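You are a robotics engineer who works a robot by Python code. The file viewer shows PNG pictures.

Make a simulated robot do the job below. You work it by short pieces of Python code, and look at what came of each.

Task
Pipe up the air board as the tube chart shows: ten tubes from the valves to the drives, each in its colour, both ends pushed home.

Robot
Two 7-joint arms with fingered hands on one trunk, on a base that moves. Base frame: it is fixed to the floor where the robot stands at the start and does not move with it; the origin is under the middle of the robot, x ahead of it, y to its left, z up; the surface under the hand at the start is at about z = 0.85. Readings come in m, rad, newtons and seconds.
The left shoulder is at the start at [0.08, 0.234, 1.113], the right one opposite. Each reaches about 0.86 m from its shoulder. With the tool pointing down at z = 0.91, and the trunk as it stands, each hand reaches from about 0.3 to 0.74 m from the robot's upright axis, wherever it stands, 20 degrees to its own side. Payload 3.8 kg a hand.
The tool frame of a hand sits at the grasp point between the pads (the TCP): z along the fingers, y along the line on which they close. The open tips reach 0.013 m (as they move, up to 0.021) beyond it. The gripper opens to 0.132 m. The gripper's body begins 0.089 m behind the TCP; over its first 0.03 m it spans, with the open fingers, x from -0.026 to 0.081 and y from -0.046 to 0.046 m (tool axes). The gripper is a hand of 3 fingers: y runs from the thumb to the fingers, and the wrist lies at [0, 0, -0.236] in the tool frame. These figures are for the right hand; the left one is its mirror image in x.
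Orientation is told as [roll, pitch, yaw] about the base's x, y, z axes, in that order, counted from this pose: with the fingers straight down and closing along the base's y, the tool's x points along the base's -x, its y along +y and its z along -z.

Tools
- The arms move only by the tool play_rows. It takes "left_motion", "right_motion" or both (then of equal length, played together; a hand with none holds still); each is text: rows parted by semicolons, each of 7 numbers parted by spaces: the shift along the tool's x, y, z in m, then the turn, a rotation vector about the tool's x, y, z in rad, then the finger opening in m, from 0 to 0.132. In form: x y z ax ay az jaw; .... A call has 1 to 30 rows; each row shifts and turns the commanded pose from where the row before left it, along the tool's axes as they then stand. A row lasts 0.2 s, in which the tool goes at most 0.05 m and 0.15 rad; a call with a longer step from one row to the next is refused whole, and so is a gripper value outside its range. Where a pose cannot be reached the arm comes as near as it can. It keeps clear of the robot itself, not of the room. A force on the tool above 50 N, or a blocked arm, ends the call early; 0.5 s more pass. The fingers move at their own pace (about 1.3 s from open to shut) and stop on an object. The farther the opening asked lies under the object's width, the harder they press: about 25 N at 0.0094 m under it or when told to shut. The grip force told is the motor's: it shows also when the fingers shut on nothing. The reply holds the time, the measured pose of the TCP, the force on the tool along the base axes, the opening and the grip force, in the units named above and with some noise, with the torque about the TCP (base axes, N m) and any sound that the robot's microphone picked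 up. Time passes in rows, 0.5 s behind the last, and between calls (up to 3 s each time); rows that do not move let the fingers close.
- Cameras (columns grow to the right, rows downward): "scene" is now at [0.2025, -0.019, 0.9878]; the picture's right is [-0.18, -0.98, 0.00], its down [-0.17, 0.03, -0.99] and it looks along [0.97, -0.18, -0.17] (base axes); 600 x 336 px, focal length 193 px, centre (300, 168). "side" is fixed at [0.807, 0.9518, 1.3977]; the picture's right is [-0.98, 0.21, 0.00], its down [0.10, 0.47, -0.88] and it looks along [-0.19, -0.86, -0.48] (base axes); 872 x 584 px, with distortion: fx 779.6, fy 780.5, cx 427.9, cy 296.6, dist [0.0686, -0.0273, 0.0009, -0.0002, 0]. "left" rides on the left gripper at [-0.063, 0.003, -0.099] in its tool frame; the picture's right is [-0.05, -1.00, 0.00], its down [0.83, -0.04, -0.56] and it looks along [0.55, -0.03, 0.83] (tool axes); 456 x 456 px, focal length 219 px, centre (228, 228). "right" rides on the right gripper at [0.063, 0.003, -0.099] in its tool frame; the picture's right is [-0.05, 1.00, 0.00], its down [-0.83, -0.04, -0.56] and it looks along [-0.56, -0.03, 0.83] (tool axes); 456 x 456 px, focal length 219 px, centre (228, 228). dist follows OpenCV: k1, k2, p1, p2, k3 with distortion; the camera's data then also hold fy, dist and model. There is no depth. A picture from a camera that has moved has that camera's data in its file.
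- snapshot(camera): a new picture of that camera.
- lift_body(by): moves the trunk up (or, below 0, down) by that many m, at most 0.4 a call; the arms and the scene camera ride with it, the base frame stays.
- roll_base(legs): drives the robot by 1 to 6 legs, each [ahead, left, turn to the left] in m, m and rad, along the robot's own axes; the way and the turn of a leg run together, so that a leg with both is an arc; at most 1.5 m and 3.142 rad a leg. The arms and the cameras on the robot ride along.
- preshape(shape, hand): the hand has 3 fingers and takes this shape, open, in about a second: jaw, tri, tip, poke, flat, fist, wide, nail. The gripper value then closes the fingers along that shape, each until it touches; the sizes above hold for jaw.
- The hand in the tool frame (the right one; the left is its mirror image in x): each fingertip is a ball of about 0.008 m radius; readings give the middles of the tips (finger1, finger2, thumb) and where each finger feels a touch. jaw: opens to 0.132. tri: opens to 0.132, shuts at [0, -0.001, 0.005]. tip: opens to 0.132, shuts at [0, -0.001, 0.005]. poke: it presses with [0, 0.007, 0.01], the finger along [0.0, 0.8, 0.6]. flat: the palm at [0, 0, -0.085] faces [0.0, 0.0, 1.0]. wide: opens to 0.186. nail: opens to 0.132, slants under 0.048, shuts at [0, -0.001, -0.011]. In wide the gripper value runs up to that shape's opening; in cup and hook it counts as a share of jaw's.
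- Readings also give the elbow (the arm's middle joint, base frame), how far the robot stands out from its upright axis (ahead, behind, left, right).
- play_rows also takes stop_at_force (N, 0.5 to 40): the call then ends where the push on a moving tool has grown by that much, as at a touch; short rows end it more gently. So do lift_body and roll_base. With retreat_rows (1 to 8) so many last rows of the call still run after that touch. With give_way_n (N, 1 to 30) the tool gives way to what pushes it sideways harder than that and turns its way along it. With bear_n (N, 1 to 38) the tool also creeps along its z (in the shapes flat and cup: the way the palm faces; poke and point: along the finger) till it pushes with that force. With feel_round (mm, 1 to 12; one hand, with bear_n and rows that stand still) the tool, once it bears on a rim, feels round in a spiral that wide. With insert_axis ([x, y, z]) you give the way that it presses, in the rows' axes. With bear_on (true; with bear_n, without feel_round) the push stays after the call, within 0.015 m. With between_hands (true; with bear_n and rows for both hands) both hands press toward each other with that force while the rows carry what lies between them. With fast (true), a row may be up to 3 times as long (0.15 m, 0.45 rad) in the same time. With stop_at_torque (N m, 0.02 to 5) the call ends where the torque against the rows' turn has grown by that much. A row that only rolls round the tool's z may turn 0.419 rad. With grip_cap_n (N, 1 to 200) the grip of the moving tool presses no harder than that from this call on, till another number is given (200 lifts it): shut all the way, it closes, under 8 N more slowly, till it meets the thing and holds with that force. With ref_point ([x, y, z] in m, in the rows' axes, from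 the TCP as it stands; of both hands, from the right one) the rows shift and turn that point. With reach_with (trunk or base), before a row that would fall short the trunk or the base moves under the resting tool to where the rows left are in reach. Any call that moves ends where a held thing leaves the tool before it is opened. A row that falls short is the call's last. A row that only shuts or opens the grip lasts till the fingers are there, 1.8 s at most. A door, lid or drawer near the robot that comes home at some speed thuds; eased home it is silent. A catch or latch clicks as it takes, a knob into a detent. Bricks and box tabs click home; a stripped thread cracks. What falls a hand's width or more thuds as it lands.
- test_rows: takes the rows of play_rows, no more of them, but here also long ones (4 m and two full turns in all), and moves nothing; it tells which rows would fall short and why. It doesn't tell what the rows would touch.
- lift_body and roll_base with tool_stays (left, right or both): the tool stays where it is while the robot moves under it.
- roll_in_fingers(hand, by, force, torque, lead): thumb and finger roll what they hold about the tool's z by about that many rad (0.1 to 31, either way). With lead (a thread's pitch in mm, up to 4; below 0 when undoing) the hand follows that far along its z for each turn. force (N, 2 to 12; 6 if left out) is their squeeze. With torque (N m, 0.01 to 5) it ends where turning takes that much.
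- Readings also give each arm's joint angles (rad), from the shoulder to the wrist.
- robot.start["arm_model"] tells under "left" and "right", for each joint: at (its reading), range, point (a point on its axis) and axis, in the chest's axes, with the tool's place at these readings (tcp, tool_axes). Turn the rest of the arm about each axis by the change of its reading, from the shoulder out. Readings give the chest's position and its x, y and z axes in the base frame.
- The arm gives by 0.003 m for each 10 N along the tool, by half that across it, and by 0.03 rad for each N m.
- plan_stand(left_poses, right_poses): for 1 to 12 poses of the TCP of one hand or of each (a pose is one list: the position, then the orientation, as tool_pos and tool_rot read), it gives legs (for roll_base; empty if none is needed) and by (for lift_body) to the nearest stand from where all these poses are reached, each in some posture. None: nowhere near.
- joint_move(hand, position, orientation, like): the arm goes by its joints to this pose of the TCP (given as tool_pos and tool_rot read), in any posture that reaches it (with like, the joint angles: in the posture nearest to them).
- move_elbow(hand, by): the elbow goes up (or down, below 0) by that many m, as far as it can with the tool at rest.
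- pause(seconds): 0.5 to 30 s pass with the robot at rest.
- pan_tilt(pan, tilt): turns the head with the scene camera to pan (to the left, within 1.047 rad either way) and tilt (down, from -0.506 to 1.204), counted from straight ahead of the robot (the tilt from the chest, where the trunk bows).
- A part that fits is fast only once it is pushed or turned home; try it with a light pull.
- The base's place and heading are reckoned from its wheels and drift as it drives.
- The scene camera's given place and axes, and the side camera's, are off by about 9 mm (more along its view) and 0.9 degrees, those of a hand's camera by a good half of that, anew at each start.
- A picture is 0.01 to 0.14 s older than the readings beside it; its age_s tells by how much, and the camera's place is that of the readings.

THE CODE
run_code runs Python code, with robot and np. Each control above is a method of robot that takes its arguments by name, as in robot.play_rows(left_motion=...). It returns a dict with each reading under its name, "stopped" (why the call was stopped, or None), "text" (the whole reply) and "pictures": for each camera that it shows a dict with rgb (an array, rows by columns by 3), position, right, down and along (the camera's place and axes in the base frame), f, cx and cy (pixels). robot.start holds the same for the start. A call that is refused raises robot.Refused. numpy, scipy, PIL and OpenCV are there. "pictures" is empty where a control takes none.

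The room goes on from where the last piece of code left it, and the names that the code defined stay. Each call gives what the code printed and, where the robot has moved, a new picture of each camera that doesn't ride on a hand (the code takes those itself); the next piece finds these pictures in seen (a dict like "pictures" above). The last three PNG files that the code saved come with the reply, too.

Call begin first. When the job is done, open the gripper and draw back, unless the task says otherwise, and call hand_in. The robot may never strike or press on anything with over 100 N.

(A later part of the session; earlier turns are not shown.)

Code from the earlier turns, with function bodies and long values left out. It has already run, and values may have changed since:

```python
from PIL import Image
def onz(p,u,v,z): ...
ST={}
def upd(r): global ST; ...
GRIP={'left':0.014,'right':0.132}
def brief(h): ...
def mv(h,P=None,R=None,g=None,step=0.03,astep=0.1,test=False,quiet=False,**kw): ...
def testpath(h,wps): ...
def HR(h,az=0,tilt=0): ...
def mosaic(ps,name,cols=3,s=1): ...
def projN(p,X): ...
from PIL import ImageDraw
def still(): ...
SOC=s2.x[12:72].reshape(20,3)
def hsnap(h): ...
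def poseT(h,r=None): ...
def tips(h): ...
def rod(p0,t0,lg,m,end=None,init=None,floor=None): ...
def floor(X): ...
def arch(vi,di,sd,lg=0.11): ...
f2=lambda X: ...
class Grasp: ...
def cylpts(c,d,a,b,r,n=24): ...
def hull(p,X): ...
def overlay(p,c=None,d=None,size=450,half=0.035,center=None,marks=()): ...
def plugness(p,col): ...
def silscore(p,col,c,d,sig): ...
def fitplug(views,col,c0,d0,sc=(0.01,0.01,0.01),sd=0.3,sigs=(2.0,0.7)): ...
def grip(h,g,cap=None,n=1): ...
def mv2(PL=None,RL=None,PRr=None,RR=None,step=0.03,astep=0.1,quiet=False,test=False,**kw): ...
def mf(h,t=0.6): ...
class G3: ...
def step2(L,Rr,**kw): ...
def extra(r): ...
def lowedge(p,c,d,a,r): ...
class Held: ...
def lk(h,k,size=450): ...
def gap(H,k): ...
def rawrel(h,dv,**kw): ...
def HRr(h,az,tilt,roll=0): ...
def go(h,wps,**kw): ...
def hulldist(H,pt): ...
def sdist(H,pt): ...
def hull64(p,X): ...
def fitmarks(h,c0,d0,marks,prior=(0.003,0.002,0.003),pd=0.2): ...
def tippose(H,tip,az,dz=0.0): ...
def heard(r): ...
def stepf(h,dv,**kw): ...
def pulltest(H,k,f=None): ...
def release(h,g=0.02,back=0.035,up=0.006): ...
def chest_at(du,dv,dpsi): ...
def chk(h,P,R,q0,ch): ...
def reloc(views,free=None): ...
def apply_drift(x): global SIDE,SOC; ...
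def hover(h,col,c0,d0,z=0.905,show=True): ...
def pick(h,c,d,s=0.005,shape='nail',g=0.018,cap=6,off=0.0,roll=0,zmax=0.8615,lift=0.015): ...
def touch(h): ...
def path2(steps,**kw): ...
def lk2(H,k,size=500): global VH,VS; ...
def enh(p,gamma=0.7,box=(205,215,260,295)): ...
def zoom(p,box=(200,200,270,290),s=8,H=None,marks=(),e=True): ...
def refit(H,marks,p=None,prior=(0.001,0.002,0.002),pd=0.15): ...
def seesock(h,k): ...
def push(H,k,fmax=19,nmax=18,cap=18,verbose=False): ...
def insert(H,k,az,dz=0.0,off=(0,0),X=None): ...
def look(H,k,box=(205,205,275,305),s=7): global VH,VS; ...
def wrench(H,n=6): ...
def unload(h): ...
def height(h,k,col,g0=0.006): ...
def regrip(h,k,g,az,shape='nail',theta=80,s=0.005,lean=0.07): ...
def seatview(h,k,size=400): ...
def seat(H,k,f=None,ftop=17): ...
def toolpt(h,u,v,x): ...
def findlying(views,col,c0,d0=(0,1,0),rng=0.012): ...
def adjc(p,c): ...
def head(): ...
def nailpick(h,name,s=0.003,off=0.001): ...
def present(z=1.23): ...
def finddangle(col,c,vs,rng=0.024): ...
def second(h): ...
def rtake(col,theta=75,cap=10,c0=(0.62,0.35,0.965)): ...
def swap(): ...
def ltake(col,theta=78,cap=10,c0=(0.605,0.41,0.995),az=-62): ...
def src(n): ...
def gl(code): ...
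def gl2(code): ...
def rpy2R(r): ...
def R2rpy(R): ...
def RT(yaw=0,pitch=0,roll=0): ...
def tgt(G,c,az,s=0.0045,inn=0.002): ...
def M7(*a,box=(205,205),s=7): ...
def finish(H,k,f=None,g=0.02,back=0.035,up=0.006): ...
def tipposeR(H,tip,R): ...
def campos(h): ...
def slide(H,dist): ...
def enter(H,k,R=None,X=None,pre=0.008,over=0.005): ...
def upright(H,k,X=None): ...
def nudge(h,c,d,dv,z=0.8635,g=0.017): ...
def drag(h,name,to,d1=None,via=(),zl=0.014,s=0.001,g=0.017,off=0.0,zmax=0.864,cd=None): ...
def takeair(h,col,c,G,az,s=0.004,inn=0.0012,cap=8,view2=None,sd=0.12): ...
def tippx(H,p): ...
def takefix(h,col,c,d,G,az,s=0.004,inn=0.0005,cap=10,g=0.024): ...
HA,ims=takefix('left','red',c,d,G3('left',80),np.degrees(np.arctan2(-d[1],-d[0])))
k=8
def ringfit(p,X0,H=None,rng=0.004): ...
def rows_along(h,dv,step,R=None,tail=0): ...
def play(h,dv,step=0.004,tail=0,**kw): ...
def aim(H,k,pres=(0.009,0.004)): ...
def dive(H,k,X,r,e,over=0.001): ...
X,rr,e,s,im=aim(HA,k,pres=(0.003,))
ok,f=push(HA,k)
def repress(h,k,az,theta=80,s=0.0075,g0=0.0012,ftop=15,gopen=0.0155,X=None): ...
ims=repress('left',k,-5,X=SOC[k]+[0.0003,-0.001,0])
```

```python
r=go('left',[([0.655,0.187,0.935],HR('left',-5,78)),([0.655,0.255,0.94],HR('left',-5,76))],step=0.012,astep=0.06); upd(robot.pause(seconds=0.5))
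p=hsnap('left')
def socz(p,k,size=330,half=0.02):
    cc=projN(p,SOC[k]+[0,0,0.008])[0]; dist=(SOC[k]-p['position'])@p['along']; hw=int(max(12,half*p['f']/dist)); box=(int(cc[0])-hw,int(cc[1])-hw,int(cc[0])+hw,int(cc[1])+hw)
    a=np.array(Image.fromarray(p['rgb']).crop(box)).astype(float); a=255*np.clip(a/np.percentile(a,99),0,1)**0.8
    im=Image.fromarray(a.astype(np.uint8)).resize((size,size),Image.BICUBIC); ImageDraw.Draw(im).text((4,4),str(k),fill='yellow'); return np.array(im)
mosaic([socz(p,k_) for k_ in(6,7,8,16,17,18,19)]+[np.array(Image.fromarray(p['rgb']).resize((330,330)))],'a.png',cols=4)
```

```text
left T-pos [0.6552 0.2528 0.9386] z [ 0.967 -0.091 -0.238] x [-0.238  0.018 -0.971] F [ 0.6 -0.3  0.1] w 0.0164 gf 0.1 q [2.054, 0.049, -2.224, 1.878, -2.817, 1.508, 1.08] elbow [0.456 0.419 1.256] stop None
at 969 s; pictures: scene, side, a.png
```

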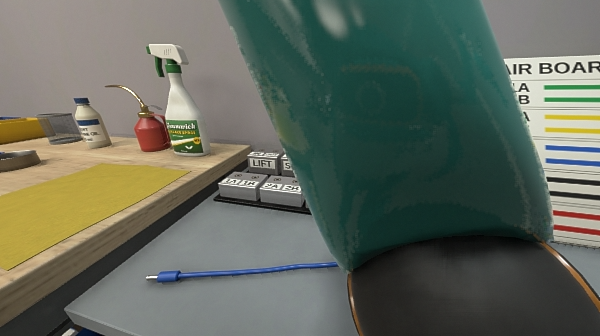

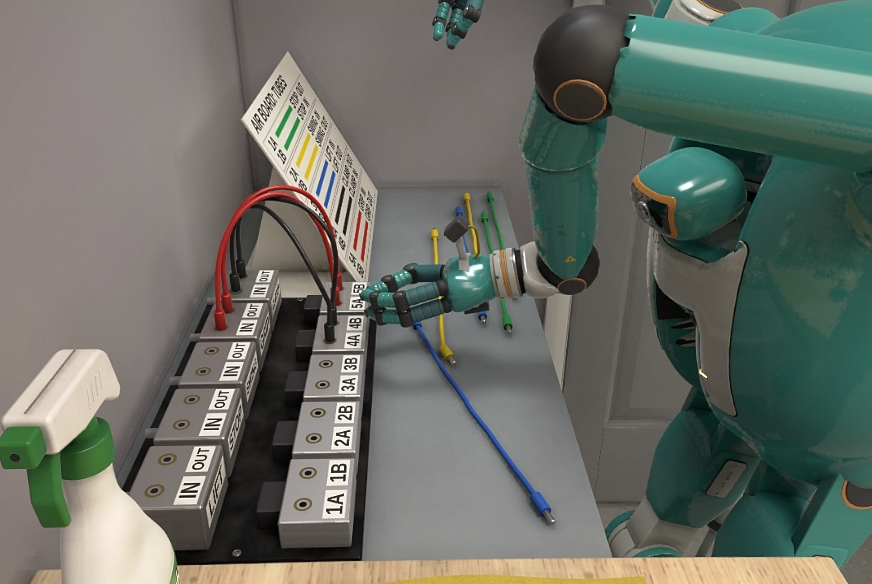

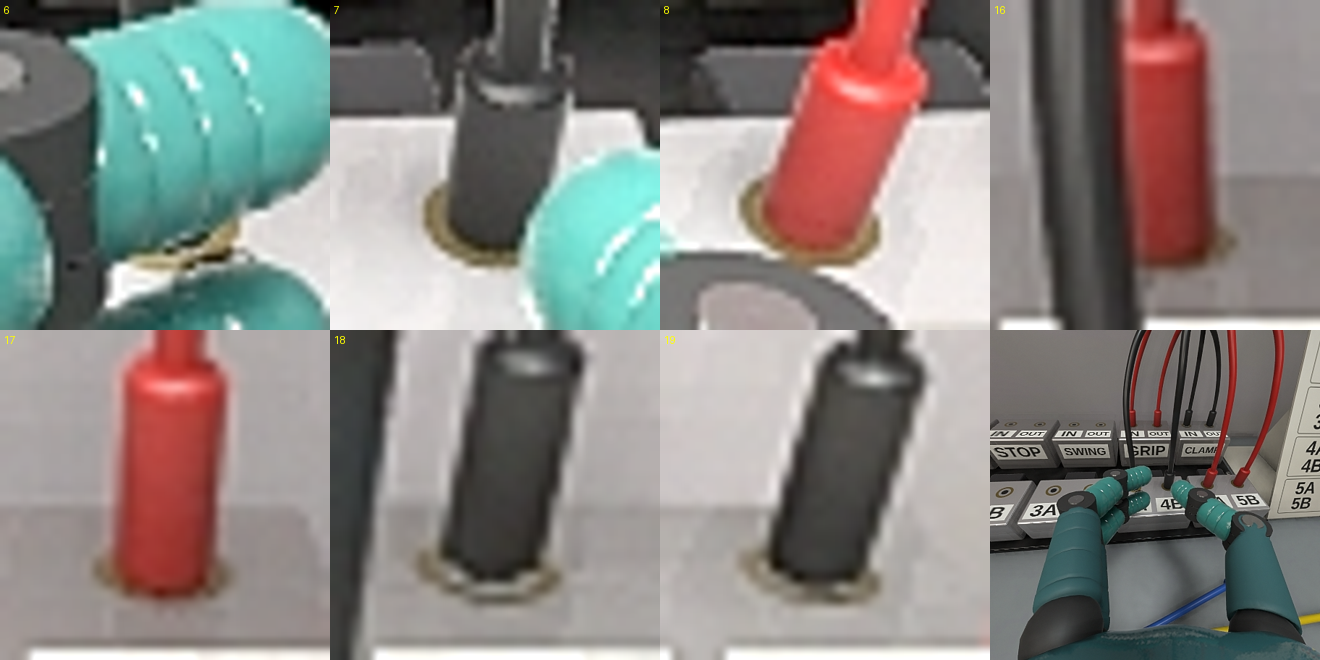

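```python
ims=repress('left',6,-5,g0=0.0008,X=SOC[6]+[0.0003,-0.0008,0]); mosaic(ims,'a.png')
r=go('left',[([0.66,0.28,0.96],HR('left',-5,70)),([0.62,0.30,1.02],HR('left',-12,45)),([0.58,0.44,1.05],HR('left',-50,20)),([0.56,0.50,1.05],HR('left',-80,5))])
```

```text
left T-pos [0.6885 0.2789 0.9175] z [ 0.981 -0.081 -0.174] x [-0.173  0.017 -0.985] F [-0.5 -0.5  0. ] w 0.0164 gf 0.2 q [2.033, -0.021, -2.395, 1.754, -2.855, 1.47, 1.22] elbow [0.456 0.406 1.235] stop None
[] [-0.0004  0.0004 -0.    ] tips z [0.9233 0.8994 0.9114]
  grip left w 0.0059 gf 6.0 touch [None, None, [0.0006, -0.0065, 0.0046]] tips [[-0.0124, 0.0067, 0.0068], [0.012, 0.0144, 0.0045], [0.0002, -0.0154, 0.005]]
  seat -0.1:4 -0.5:8 -0.6:12 -0.8:15 [[-0.0045, 0.0042, 0.006], [0.0106, 0.0062, 0.005], [0.0001, -0.0061, 0.0043]]
tips z [0.9224 0.8987 0.9094]
left T-pos [0.6783 0.2789 0.9198] z [ 0.981 -0.089 -0.173] x [-0.172  0.017 -0.985] F [ 0.8  0.6 -0.3] w 0.015 gf 0.0 q [2.066, -0.038, -2.409, 1.801, -2.838, 1.494, 1.26] elbow [0.453 0.399 1.243] stop None
TEST: left hand would fall short: row 4 (row 4: joint 3 at its end (1 is at the shoulder); short by 0.071 m and 0.384 rad; another posture of the arm reaches the last pose; with reach_with the robot looks for a place from which the rows are in reach)
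left fingertips at the last pose, as now bent (base frame): [[0.666, 0.363, 1.046], [0.665, 0.387, 1.044], [0.633, 0.376, 1.046]]
at 982 s; pictures: scene, side, a.png
```

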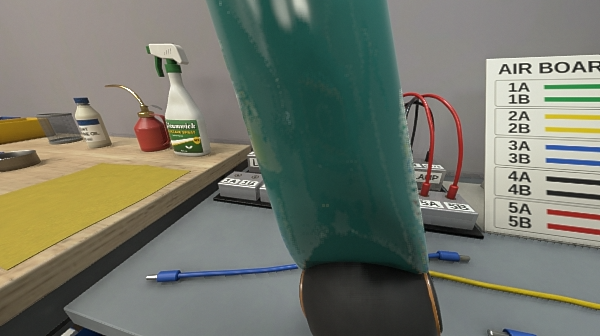

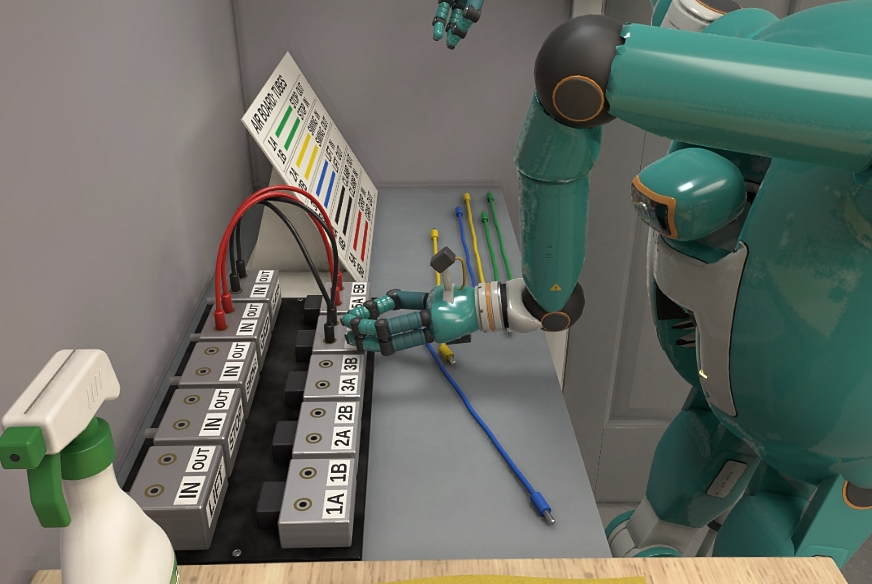

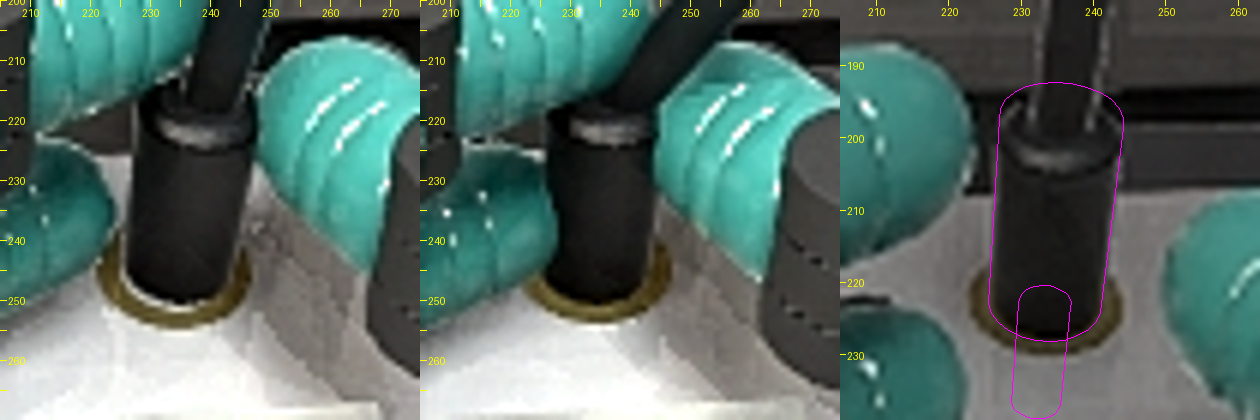

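```python
r=go('left',[([0.66,0.27,0.96],HR('left',-3,70)),([0.63,0.22,1.02],HR('left',-8,45)),([0.59,0.22,1.02],HR('left',-45,15)),([0.57,0.30,1.02],HR('left',-80,3)),([0.56,0.48,1.05],HR('left',-85,5))])
if r is None:
    r=go('left',[([0.66,0.27,0.96],HR('left',-3,70)),([0.64,0.22,1.02],HR('left',-3,40))])
```

```text
left T-pos [0.5593 0.4808 1.0504] z [ 0.003 -0.088 -0.996] x [-0.084  0.993 -0.088] F [0.2 0.4 0.5] w 0.015 gf 0.0 q [2.121, 1.091, -1.794, 1.854, -1.07, 1.237, -2.22] elbow [0.349 0.701 1.35 ] stop None
at 988 s; pictures: scene, side
```

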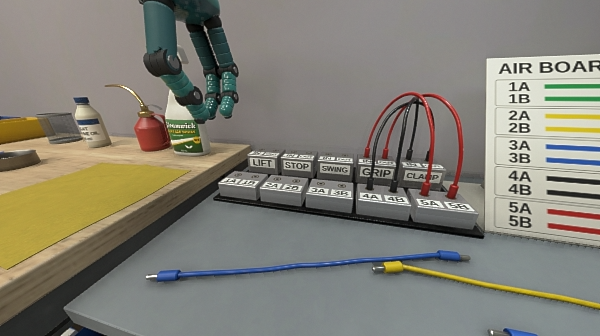

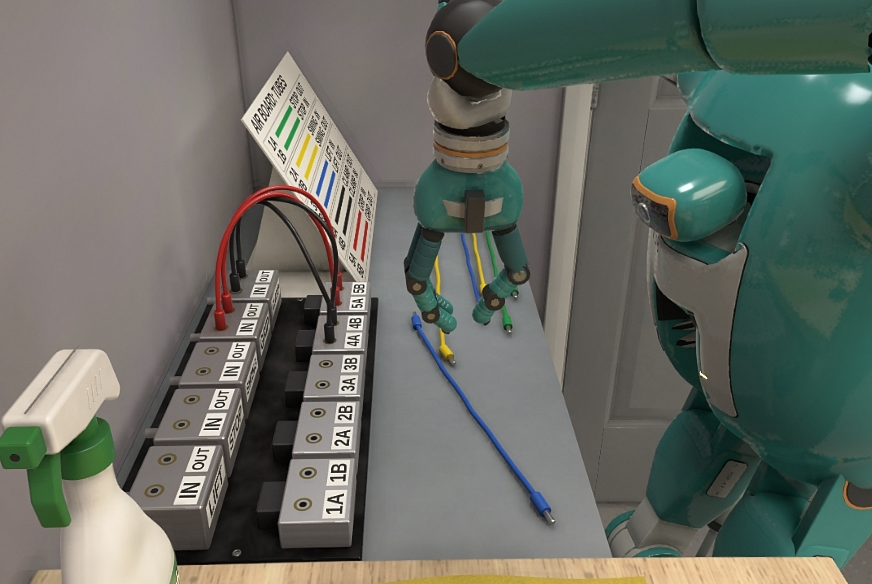

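```python
GRIP['right']=0.02
r=go('right',[([0.62,0.09,1.15],HR('right',15,22)),([0.76,0.19,1.14],HR('right',0,24))]); upd(robot.pause(seconds=0.5)); p1=hsnap('right')
r=go('right',[([0.83,0.185,1.10],HR('right',0,24))],step=0.015,stop_at_force=4); upd(robot.pause(seconds=0.5)); p2=hsnap('right')
mosaic([p1,p2],'a.png',s=1.6)
```

```text
right T-pos [0.7612 0.1897 1.1402] z [ 0.405 -0.    -0.914] x [0.914 0.005 0.405] F [ 0.2  0.9 -0.5] w 0.0205 gf 0.0 q [1.929, 1.052, -1.356, 1.592, -1.604, 1.517, -0.417] elbow [ 0.523 -0.069  1.315] stop None
right T-pos [0.8314 0.1878 1.0995] z [ 0.406 -0.002 -0.914] x [ 0.914 -0.003  0.406] F [-0.2 -0.5  0.6] w 0.0205 gf 0.1 q [1.845, 0.922, -1.401, 1.292, -1.651, 1.405, -0.588] elbow [ 0.543 -0.039  1.289] stop None
at 996 s; pictures: scene, side, a.png
```

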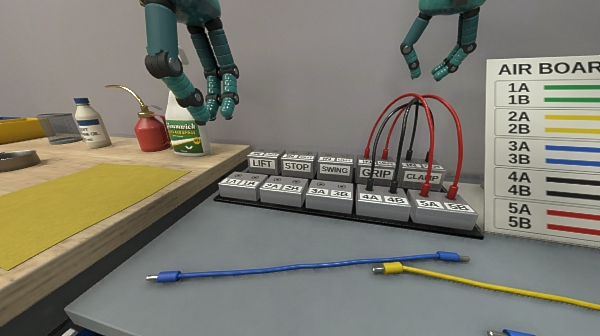

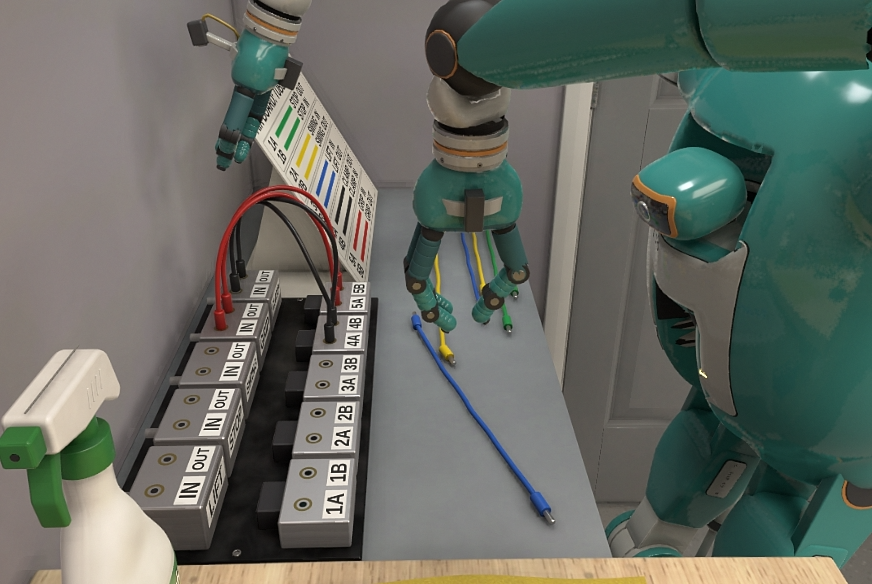

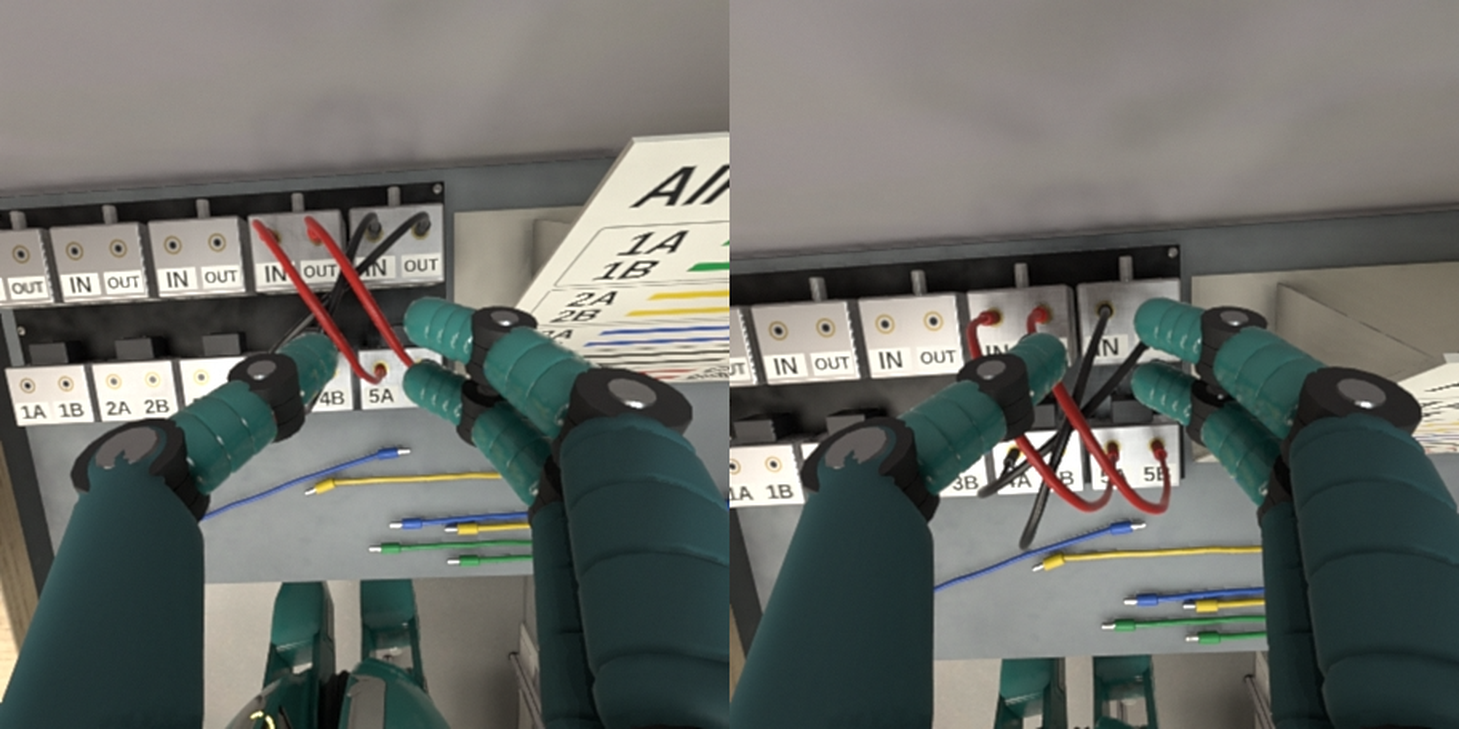

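```python
print(onz(p2,(1100-729)/1.6,245/1.6,0.85),onz(p2,(1280-729)/1.6,287/1.6,0.855))
k=18; az=-40; Rt=HR('right',az,22); a_=np.array([np.cos(np.radians(az)),np.sin(np.radians(az)),0]); Mt=np.array([0,0.0035,0.0045])
def att(k,z,fw=0): return np.r_[SOC[k][:2],z]+a_*fw-Rt@Mt,Rt
GRIP['right']=0.018
print(testpath('right',[att(k,1.10,0.012),att(k,0.975,0.012),att(k,0.92)])[:200])
r=go('right',[att(k,1.10,0.012)],step=0.015,stop_at_force=4)
r=go('right',[att(k,1.0,0.012)],step=0.005,stop_at_force=4); upd(robot.pause(seconds=0.5)); p=hsnap('right')
mosaic([p],'a.png',s=1.8)
```

```text
[0.9074 0.1856 0.85  ] [0.8601 0.0119 0.855 ]
every row is in reach
right fingertips at the last pose, as now bent (base frame): [[0.858, -0.009, 0.924], [0.844, 0.009, 0.915], [0.88, 0.023, 0.92]]
right T-pos [0.8532 0.1808 1.1027] z [ 0.284 -0.238 -0.929] x [ 0.713 -0.595  0.371] F [-0.4 -0.4 -0.9] w 0.0178 gf 0.0 q [1.908, 0.637, -1.47, 0.796, -1.665, 1.623, -0.148] elbow [0.553 0.056 1.282] stop None
right T-pos [0.8539 0.179  1.0061] z [ 0.289 -0.24  -0.927] x [ 0.708 -0.598  0.376] F [0.2 0.8 1.1] w 0.0178 gf 0.2 q [1.765, 0.644, -1.504, 0.913, -1.721, 1.485, -0.028] elbow [0.557 0.043 1.239] stop None
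at 1003 s; pictures: scene, side, a.png
```

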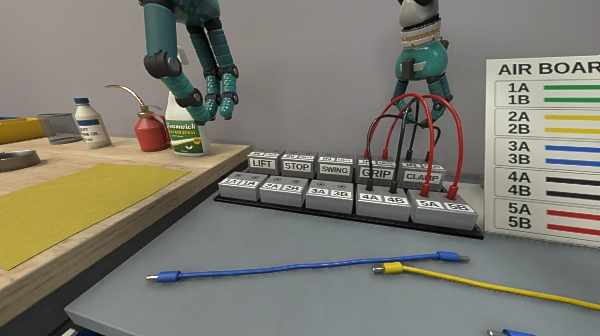

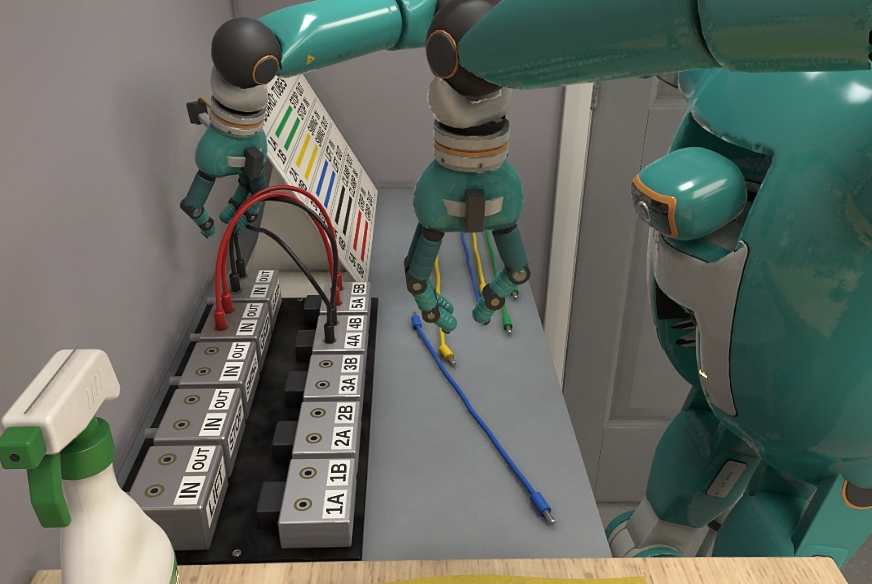

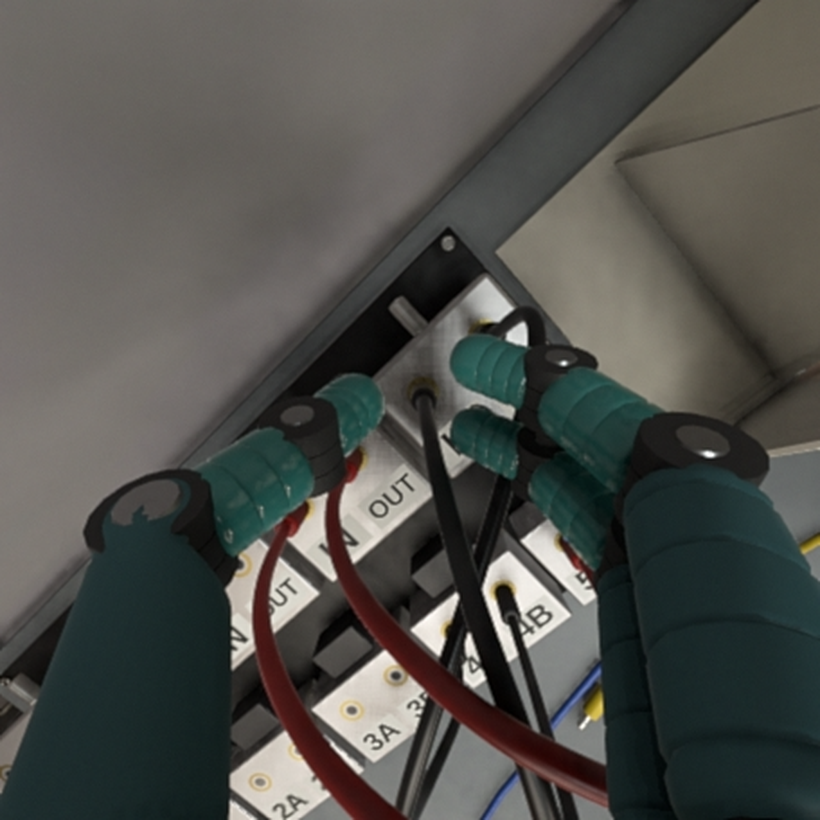

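```python
r=go('right',[att(k,1.085,0.012)],step=0.008,stop_at_force=4)
y_=Rt[:,1]; GRIP['right']=0.052
P,R=att(k,1.085,0.008); r=go('right',[(P+y_*0.013,R)],step=0.008); grip('right',0.052,200,3)
P,R=att(k,0.985,0.005); r=go('right',[(P+y_*0.013,R)],step=0.005,stop_at_force=4); upd(robot.pause(seconds=0.5)); p=hsnap('right')
mosaic([p],'a.png',s=1.8)
```

```text
right T-pos [0.853  0.1811 1.0888] z [ 0.29  -0.237 -0.927] x [ 0.709 -0.598  0.375] F [0.3 0.3 0.9] w 0.0172 gf 0.0 q [1.885, 0.644, -1.471, 0.831, -1.677, 1.6, -0.117] elbow [0.552 0.05  1.279] stop None
right T-pos [0.8432 0.1726 1.0901] z [ 0.283 -0.243 -0.928] x [ 0.712 -0.595  0.373] F [-0.   0.2  0.2] w 0.0503 gf 0.1 q [1.883, 0.7, -1.47, 0.932, -1.674, 1.614, -0.077] elbow [0.557 0.032 1.281] stop None
  grip right w 0.0507 gf 0.0 touch None tips [[0.0118, 0.0336, 0.006], [-0.0116, 0.0331, 0.0062], [0.0001, -0.0348, 0.0033]]
right T-pos [0.8403 0.1745 0.9874] z [ 0.289 -0.241 -0.926] x [ 0.709 -0.596  0.377] F [-0.4  0.7 -0.2] w 0.0507 gf 0.1 q [1.733, 0.696, -1.508, 1.044, -1.742, 1.47, 0.052] elbow [0.561 0.021 1.235] stop None
at 1013 s; pictures: scene, side, a.png
```

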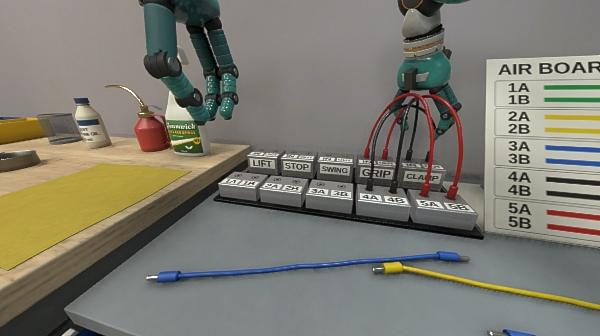

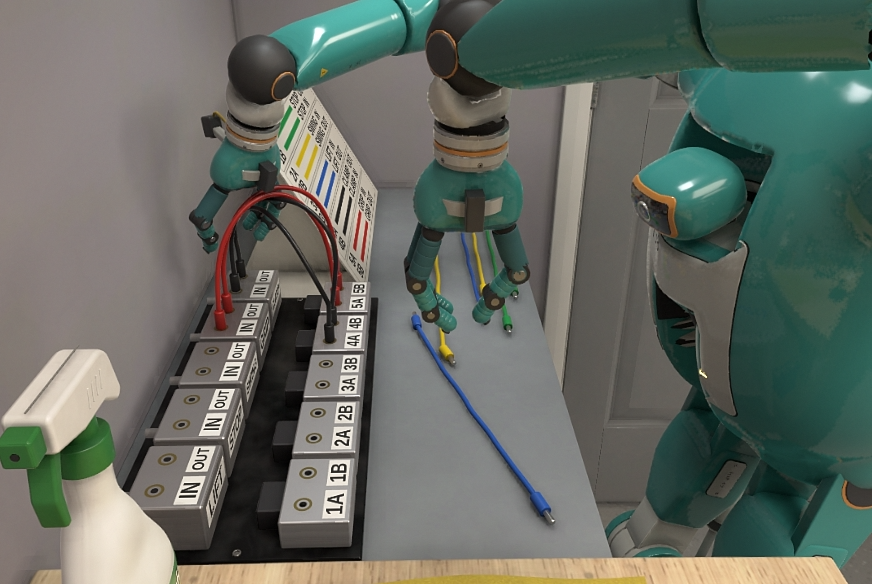

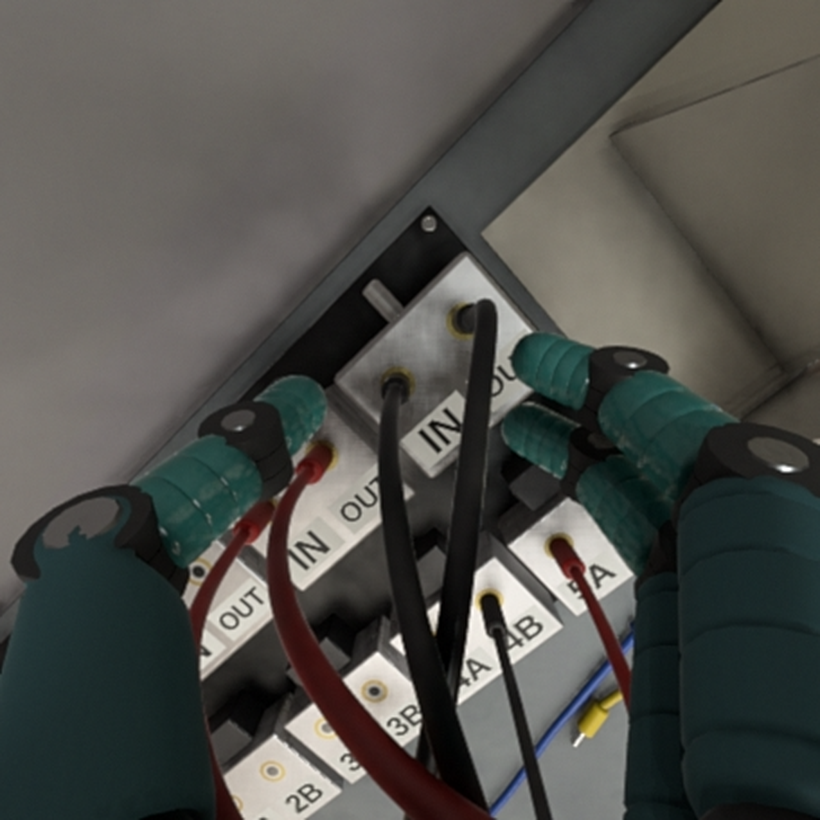

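```python
P,R=att(k,0.945,-0.002); r=go('right',[(P+y_*0.013,R)],step=0.004,stop_at_force=4)
if not r['stopped']:
    P,R=att(k,0.940,-0.003); mv('right',P+y_*0.008,R,g=0.036,step=0.003,quiet=True); print(brief('right'))
    P,R=att(k,0.936,-0.002); mv('right',P-y_*0.001,R,g=0.018,step=0.003,quiet=True); print(brief('right'))
    P,R=att(k,0.929,0); mv('right',P-y_*0.001,R,step=0.002,stop_at_force=4)
upd(robot.pause(seconds=0.5)); p=hsnap('right'); print(touch('right'),tips('right'))
mosaic([p['rgb'],zoom(p,(190,170,290,270),5,marks=[SOC[k]+[0,0,0.023]])],'a.png',s=1.4)
```

```text
! ["stopped in row 10 (right hand): the force on the tool changed by as much as was asked; the commanded pose now lies on the row's line, as far along as the tool got"]
right T-pos [0.8364 0.1789 0.9593] z [ 0.289 -0.236 -0.928] x [ 0.709 -0.598  0.373] F [0.7 0.  3.1] w 0.0525 gf 0.1 q [1.695, 0.681, -1.518, 1.059, -1.763, 1.433, 0.087] elbow [0.56  0.024 1.221] stop stopped in row 10 (right hand): the force on the tool changed by as much as was asked; the commanded pose now lies on the row's line, as far along as the tool got
None [[0.8248 0.1451 0.9579]
 [0.8069 0.1593 0.9503]
 [0.8599 0.2054 0.9563]]
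at 1016 s; pictures: scene, side, a.png
```

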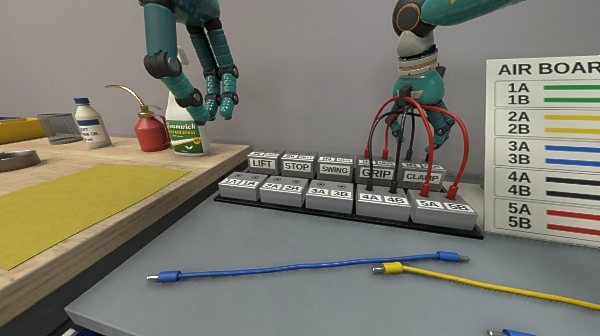

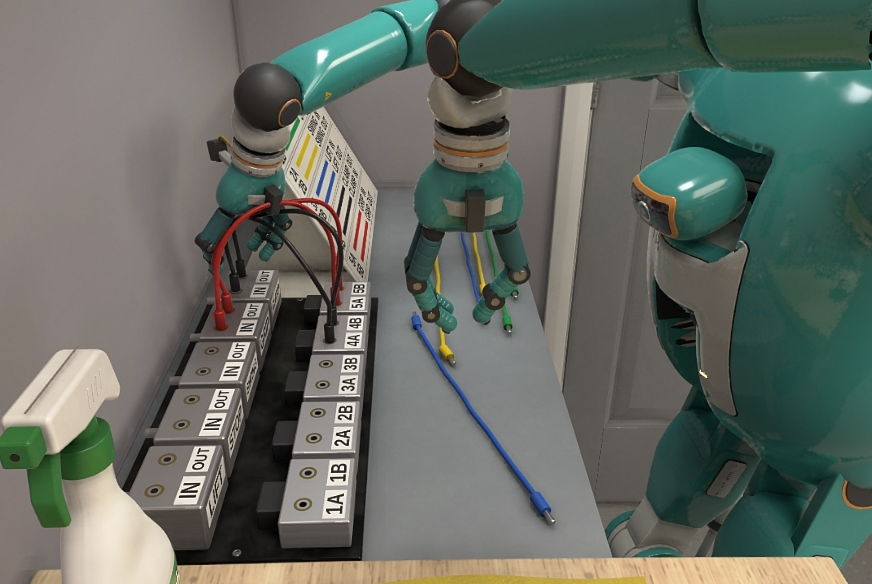

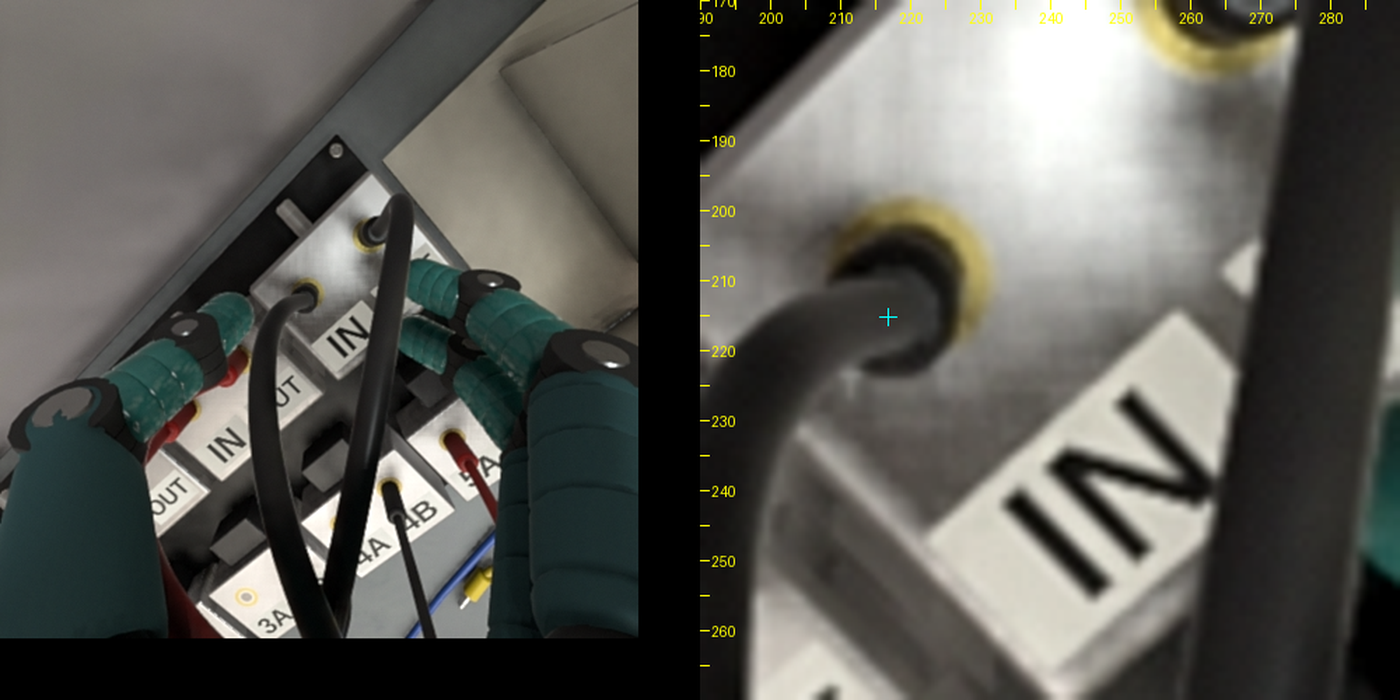

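```python
P,R=att(k,0.942,-0.002); mv('right',P+y_*0.012,R,step=0.003,stop_at_force=7); print(mf('right'))
P,R=att(k,0.940,-0.003); mv('right',P+y_*0.006,R,g=0.034,step=0.003,quiet=True)
P,R=att(k,0.937,-0.002); mv('right',P-y_*0.001,R,g=0.018,step=0.003,quiet=True); print(mf('right'))
P,R=att(k,0.929,0); mv('right',P-y_*0.001,R,step=0.002,stop_at_force=4); F0=mf('right'); print(F0)
p=hsnap('right'); print(touch('right'),tips('right'))
mosaic([p['rgb'],zoom(p,(190,170,290,270),5,marks=[SOC[k]+[0,0,0.023]])],'a.png',s=1.4)
```

```text
right T-pos [0.8345 0.1805 0.9473] z [ 0.282 -0.242 -0.928] x [ 0.712 -0.596  0.372] F [-0.4  0.7  3.5] w 0.0517 gf 0.0 q [1.679, 0.665, -1.525, 1.047, -1.768, 1.424, 0.091] elbow [0.561 0.026 1.211] stop None
[-0.6549  0.4971  3.08  ]
[-0.7511  0.7631  3.08  ]
right T-pos [0.8457 0.1883 0.9345] z [ 0.288 -0.245 -0.926] x [ 0.709 -0.595  0.378] F [-0.3  0.6  2.6] w 0.0177 gf 0.0 q [1.665, 0.599, -1.531, 0.939, -1.777, 1.398, 0.054] elbow [0.561 0.043 1.203] stop None
[-0.0047  0.3667  3.16  ]
None [[0.8447 0.1674 0.9339]
 [0.8276 0.1817 0.9251]
 [0.8587 0.2012 0.9304]]
at 1023 s; pictures: scene, side, a.png
```

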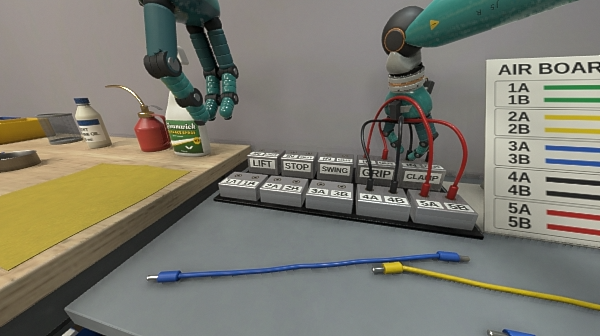

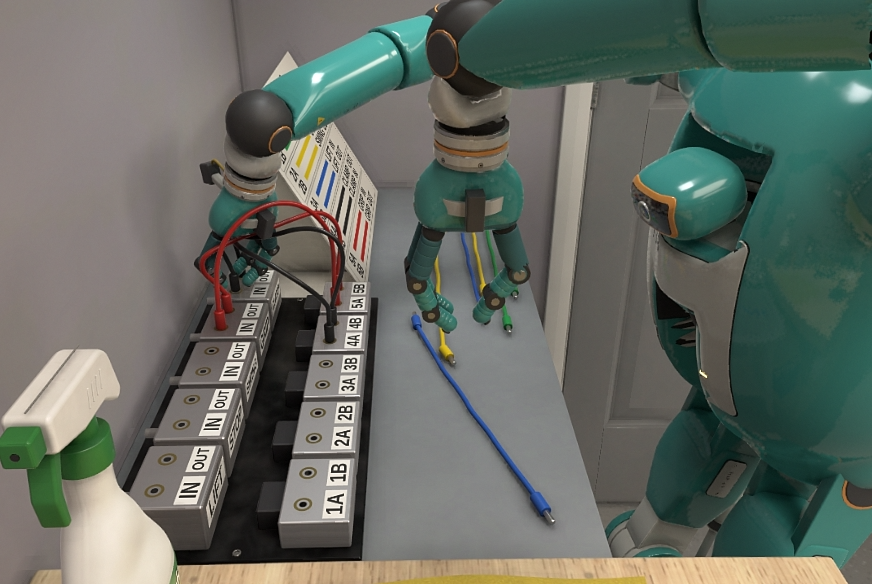

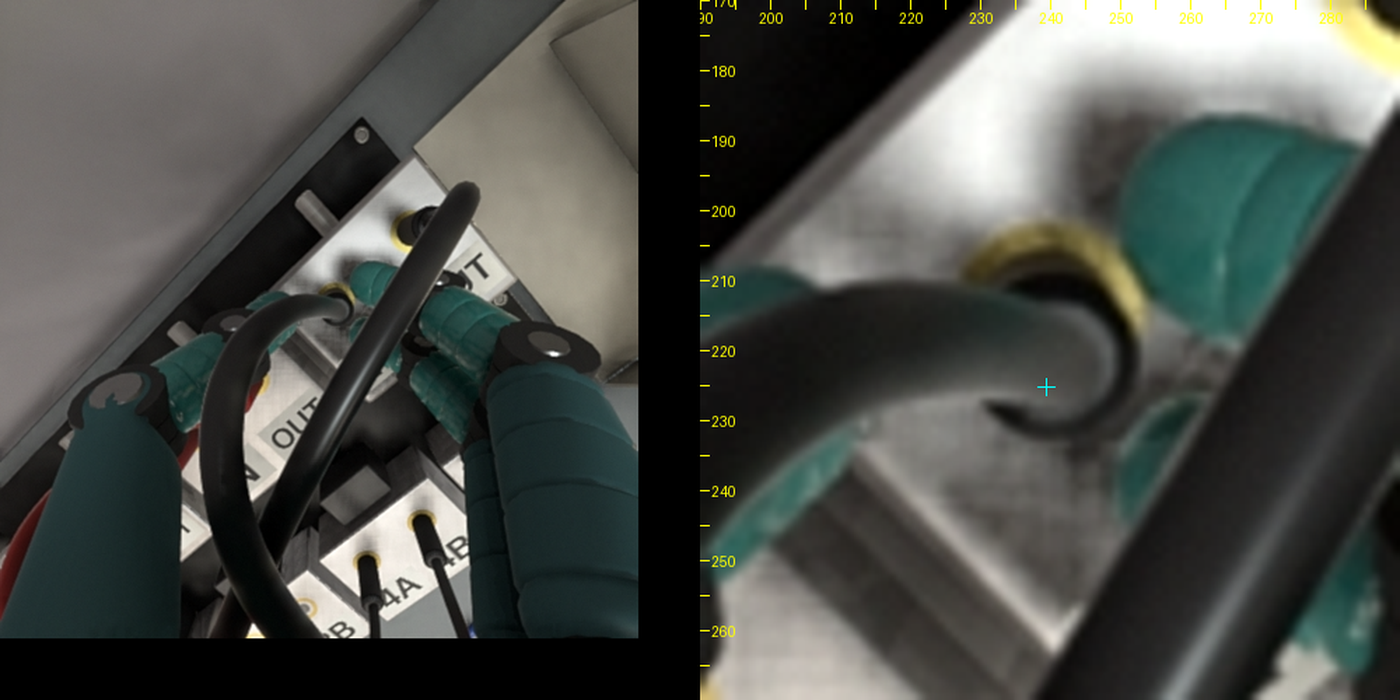

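```python
def press_top(h,k,F0,ftop=14):
    grip(h,0,6,3); f,_=stepf(h,[0,0,0],grip_cap_n=18); f,_=stepf(h,[0,0,0]); z0=poseT(h)[0][2]; log=[]
    for i in range(10):
        df=f-F0
        if df[2]>ftop-1: break
        f,hd=stepf(h,np.r_[np.clip(df[:2]*0.0002,-0.001,0.001),-min(0.002,(ftop-df[2])*0.0003+0.0002)]); log.append('%.1f:%.0f%s'%((poseT(h)[0][2]-z0)*1000,f[2],hd or ''))
        if not touch(h): break
    print('  press',' '.join(log),touch(h),tips(h)[:,2]); p=hsnap(h)
    for i in range(4):
        df=f-F0
        if abs(df[2])<2.5: break
        f,_=stepf(h,[0,0,np.clip(df[2]*0.00028,-0.003,0.004)])
    grip(h,0.018,200,3); return p
rawrel('right',[0,0,-0.0025]); pp=press_top('right',k,F0); p=hsnap('right')
mosaic([zoom(q,(190,170,290,270),5) for q in(pp,p)],'a.png')
```

```text
grip right w 0.0002 gf 5.6 touch [[0.0068, 0.0067, 0.0043], [-0.0068, 0.0077, 0.0134], [0.0013, -0.002, 0.005]] tips [[0.0123, 0.0106, 0.0054], [-0.0112, 0.0101, 0.0063], [-0.0001, -0.008, 0.0044]]
  press 0.9:6 0.8:9 -0.1:12 -0.8:14 -0.8:16 -0.8:17 [[0.0082, 0.0079, 0.0046], [-0.0095, 0.0082, 0.0139], [0.0006, -0.0022, 0.0042]] [0.9296 0.9197 0.9267]
  grip right w 0.0185 gf 0.1 touch None tips [[0.0118, 0.0175, 0.0052], [-0.0118, 0.0172, 0.0053], [-0.0001, -0.0191, 0.0037]]
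at 1035 s; pictures: scene, side, a.png
```

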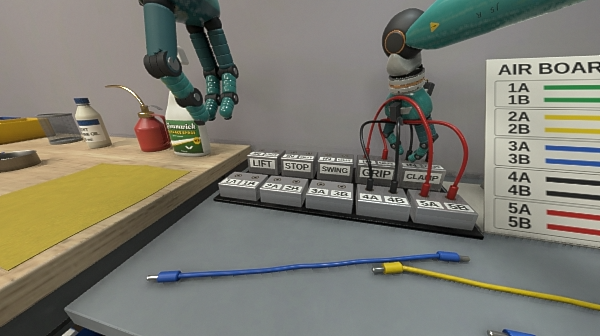

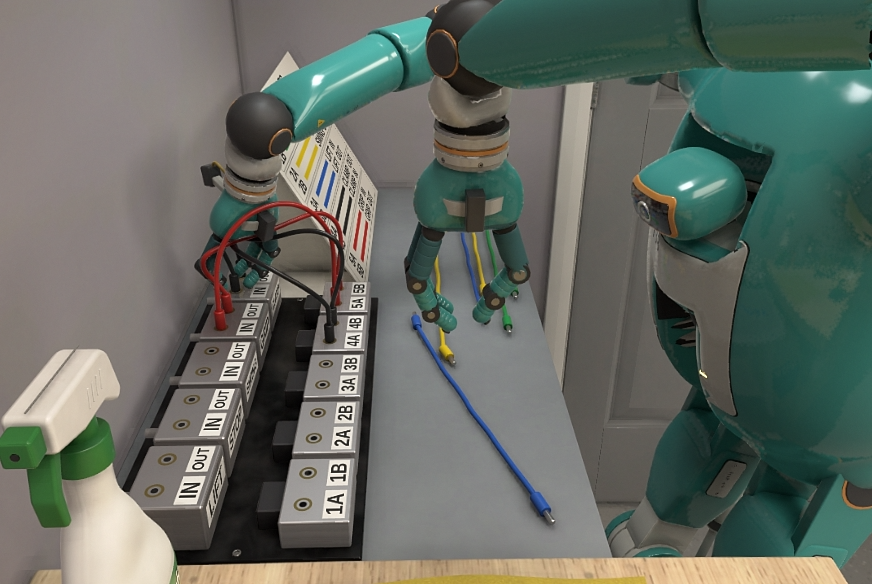

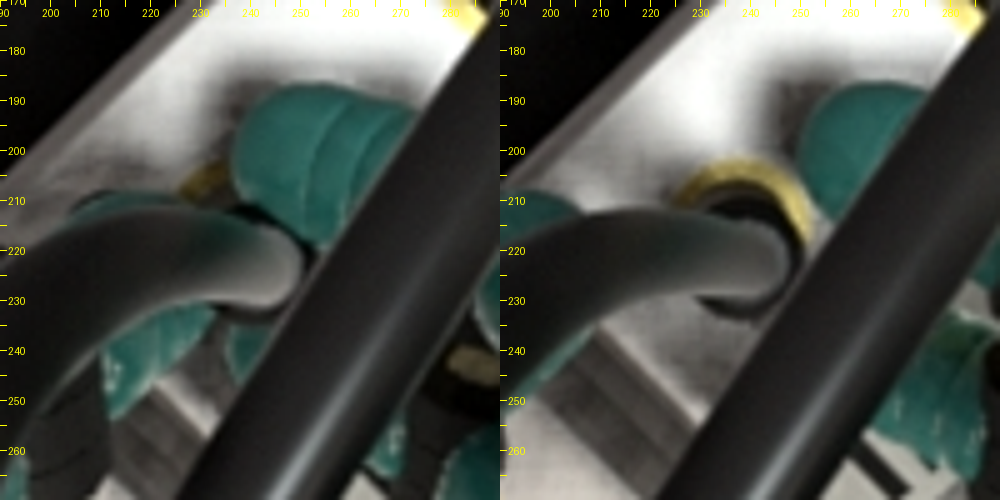

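```python
P,R=att(k,0.94,-0.002); mv('right',P,R,step=0.004,quiet=True); mv('right',P+y_*0.013,R,g=0.052,step=0.004,quiet=True); P,R=att(k,0.975,0.003); mv('right',P+y_*0.013,R,step=0.005,stop_at_force=6)
LOOK_L=[([0.57,0.30,1.02],HR('left',-80,3)),([0.59,0.22,1.02],HR('left',-45,15)),([0.62,0.22,1.02],HR('left',-8,45)),([0.645,0.235,0.94],HR('left',-5,74))]
r=go('left',LOOK_L); upd(robot.pause(seconds=0.5)); p=hsnap('left')
mosaic([socz(p,k_,400) for k_ in(17,18,19)]+[p['rgb']],'a.png',cols=4)
```

```text
right T-pos [0.8378 0.1766 0.9794] z [ 0.29  -0.24  -0.926] x [ 0.708 -0.598  0.376] F [-0.5  0.9  0.1] w 0.0521 gf 0.1 q [1.719, 0.693, -1.508, 1.054, -1.752, 1.461, 0.068] elbow [0.561 0.023 1.229] stop None
left T-pos [0.6452 0.2342 0.9398] z [ 0.957 -0.086 -0.278] x [-0.277  0.021 -0.961] F [0.2 0.4 0.6] w 0.015 gf 0.2 q [2.215, -0.089, -2.278, 1.866, -2.648, 1.408, 1.227] elbow [0.435 0.363 1.282] stop None
at 1046 s; pictures: scene, side, a.png
```

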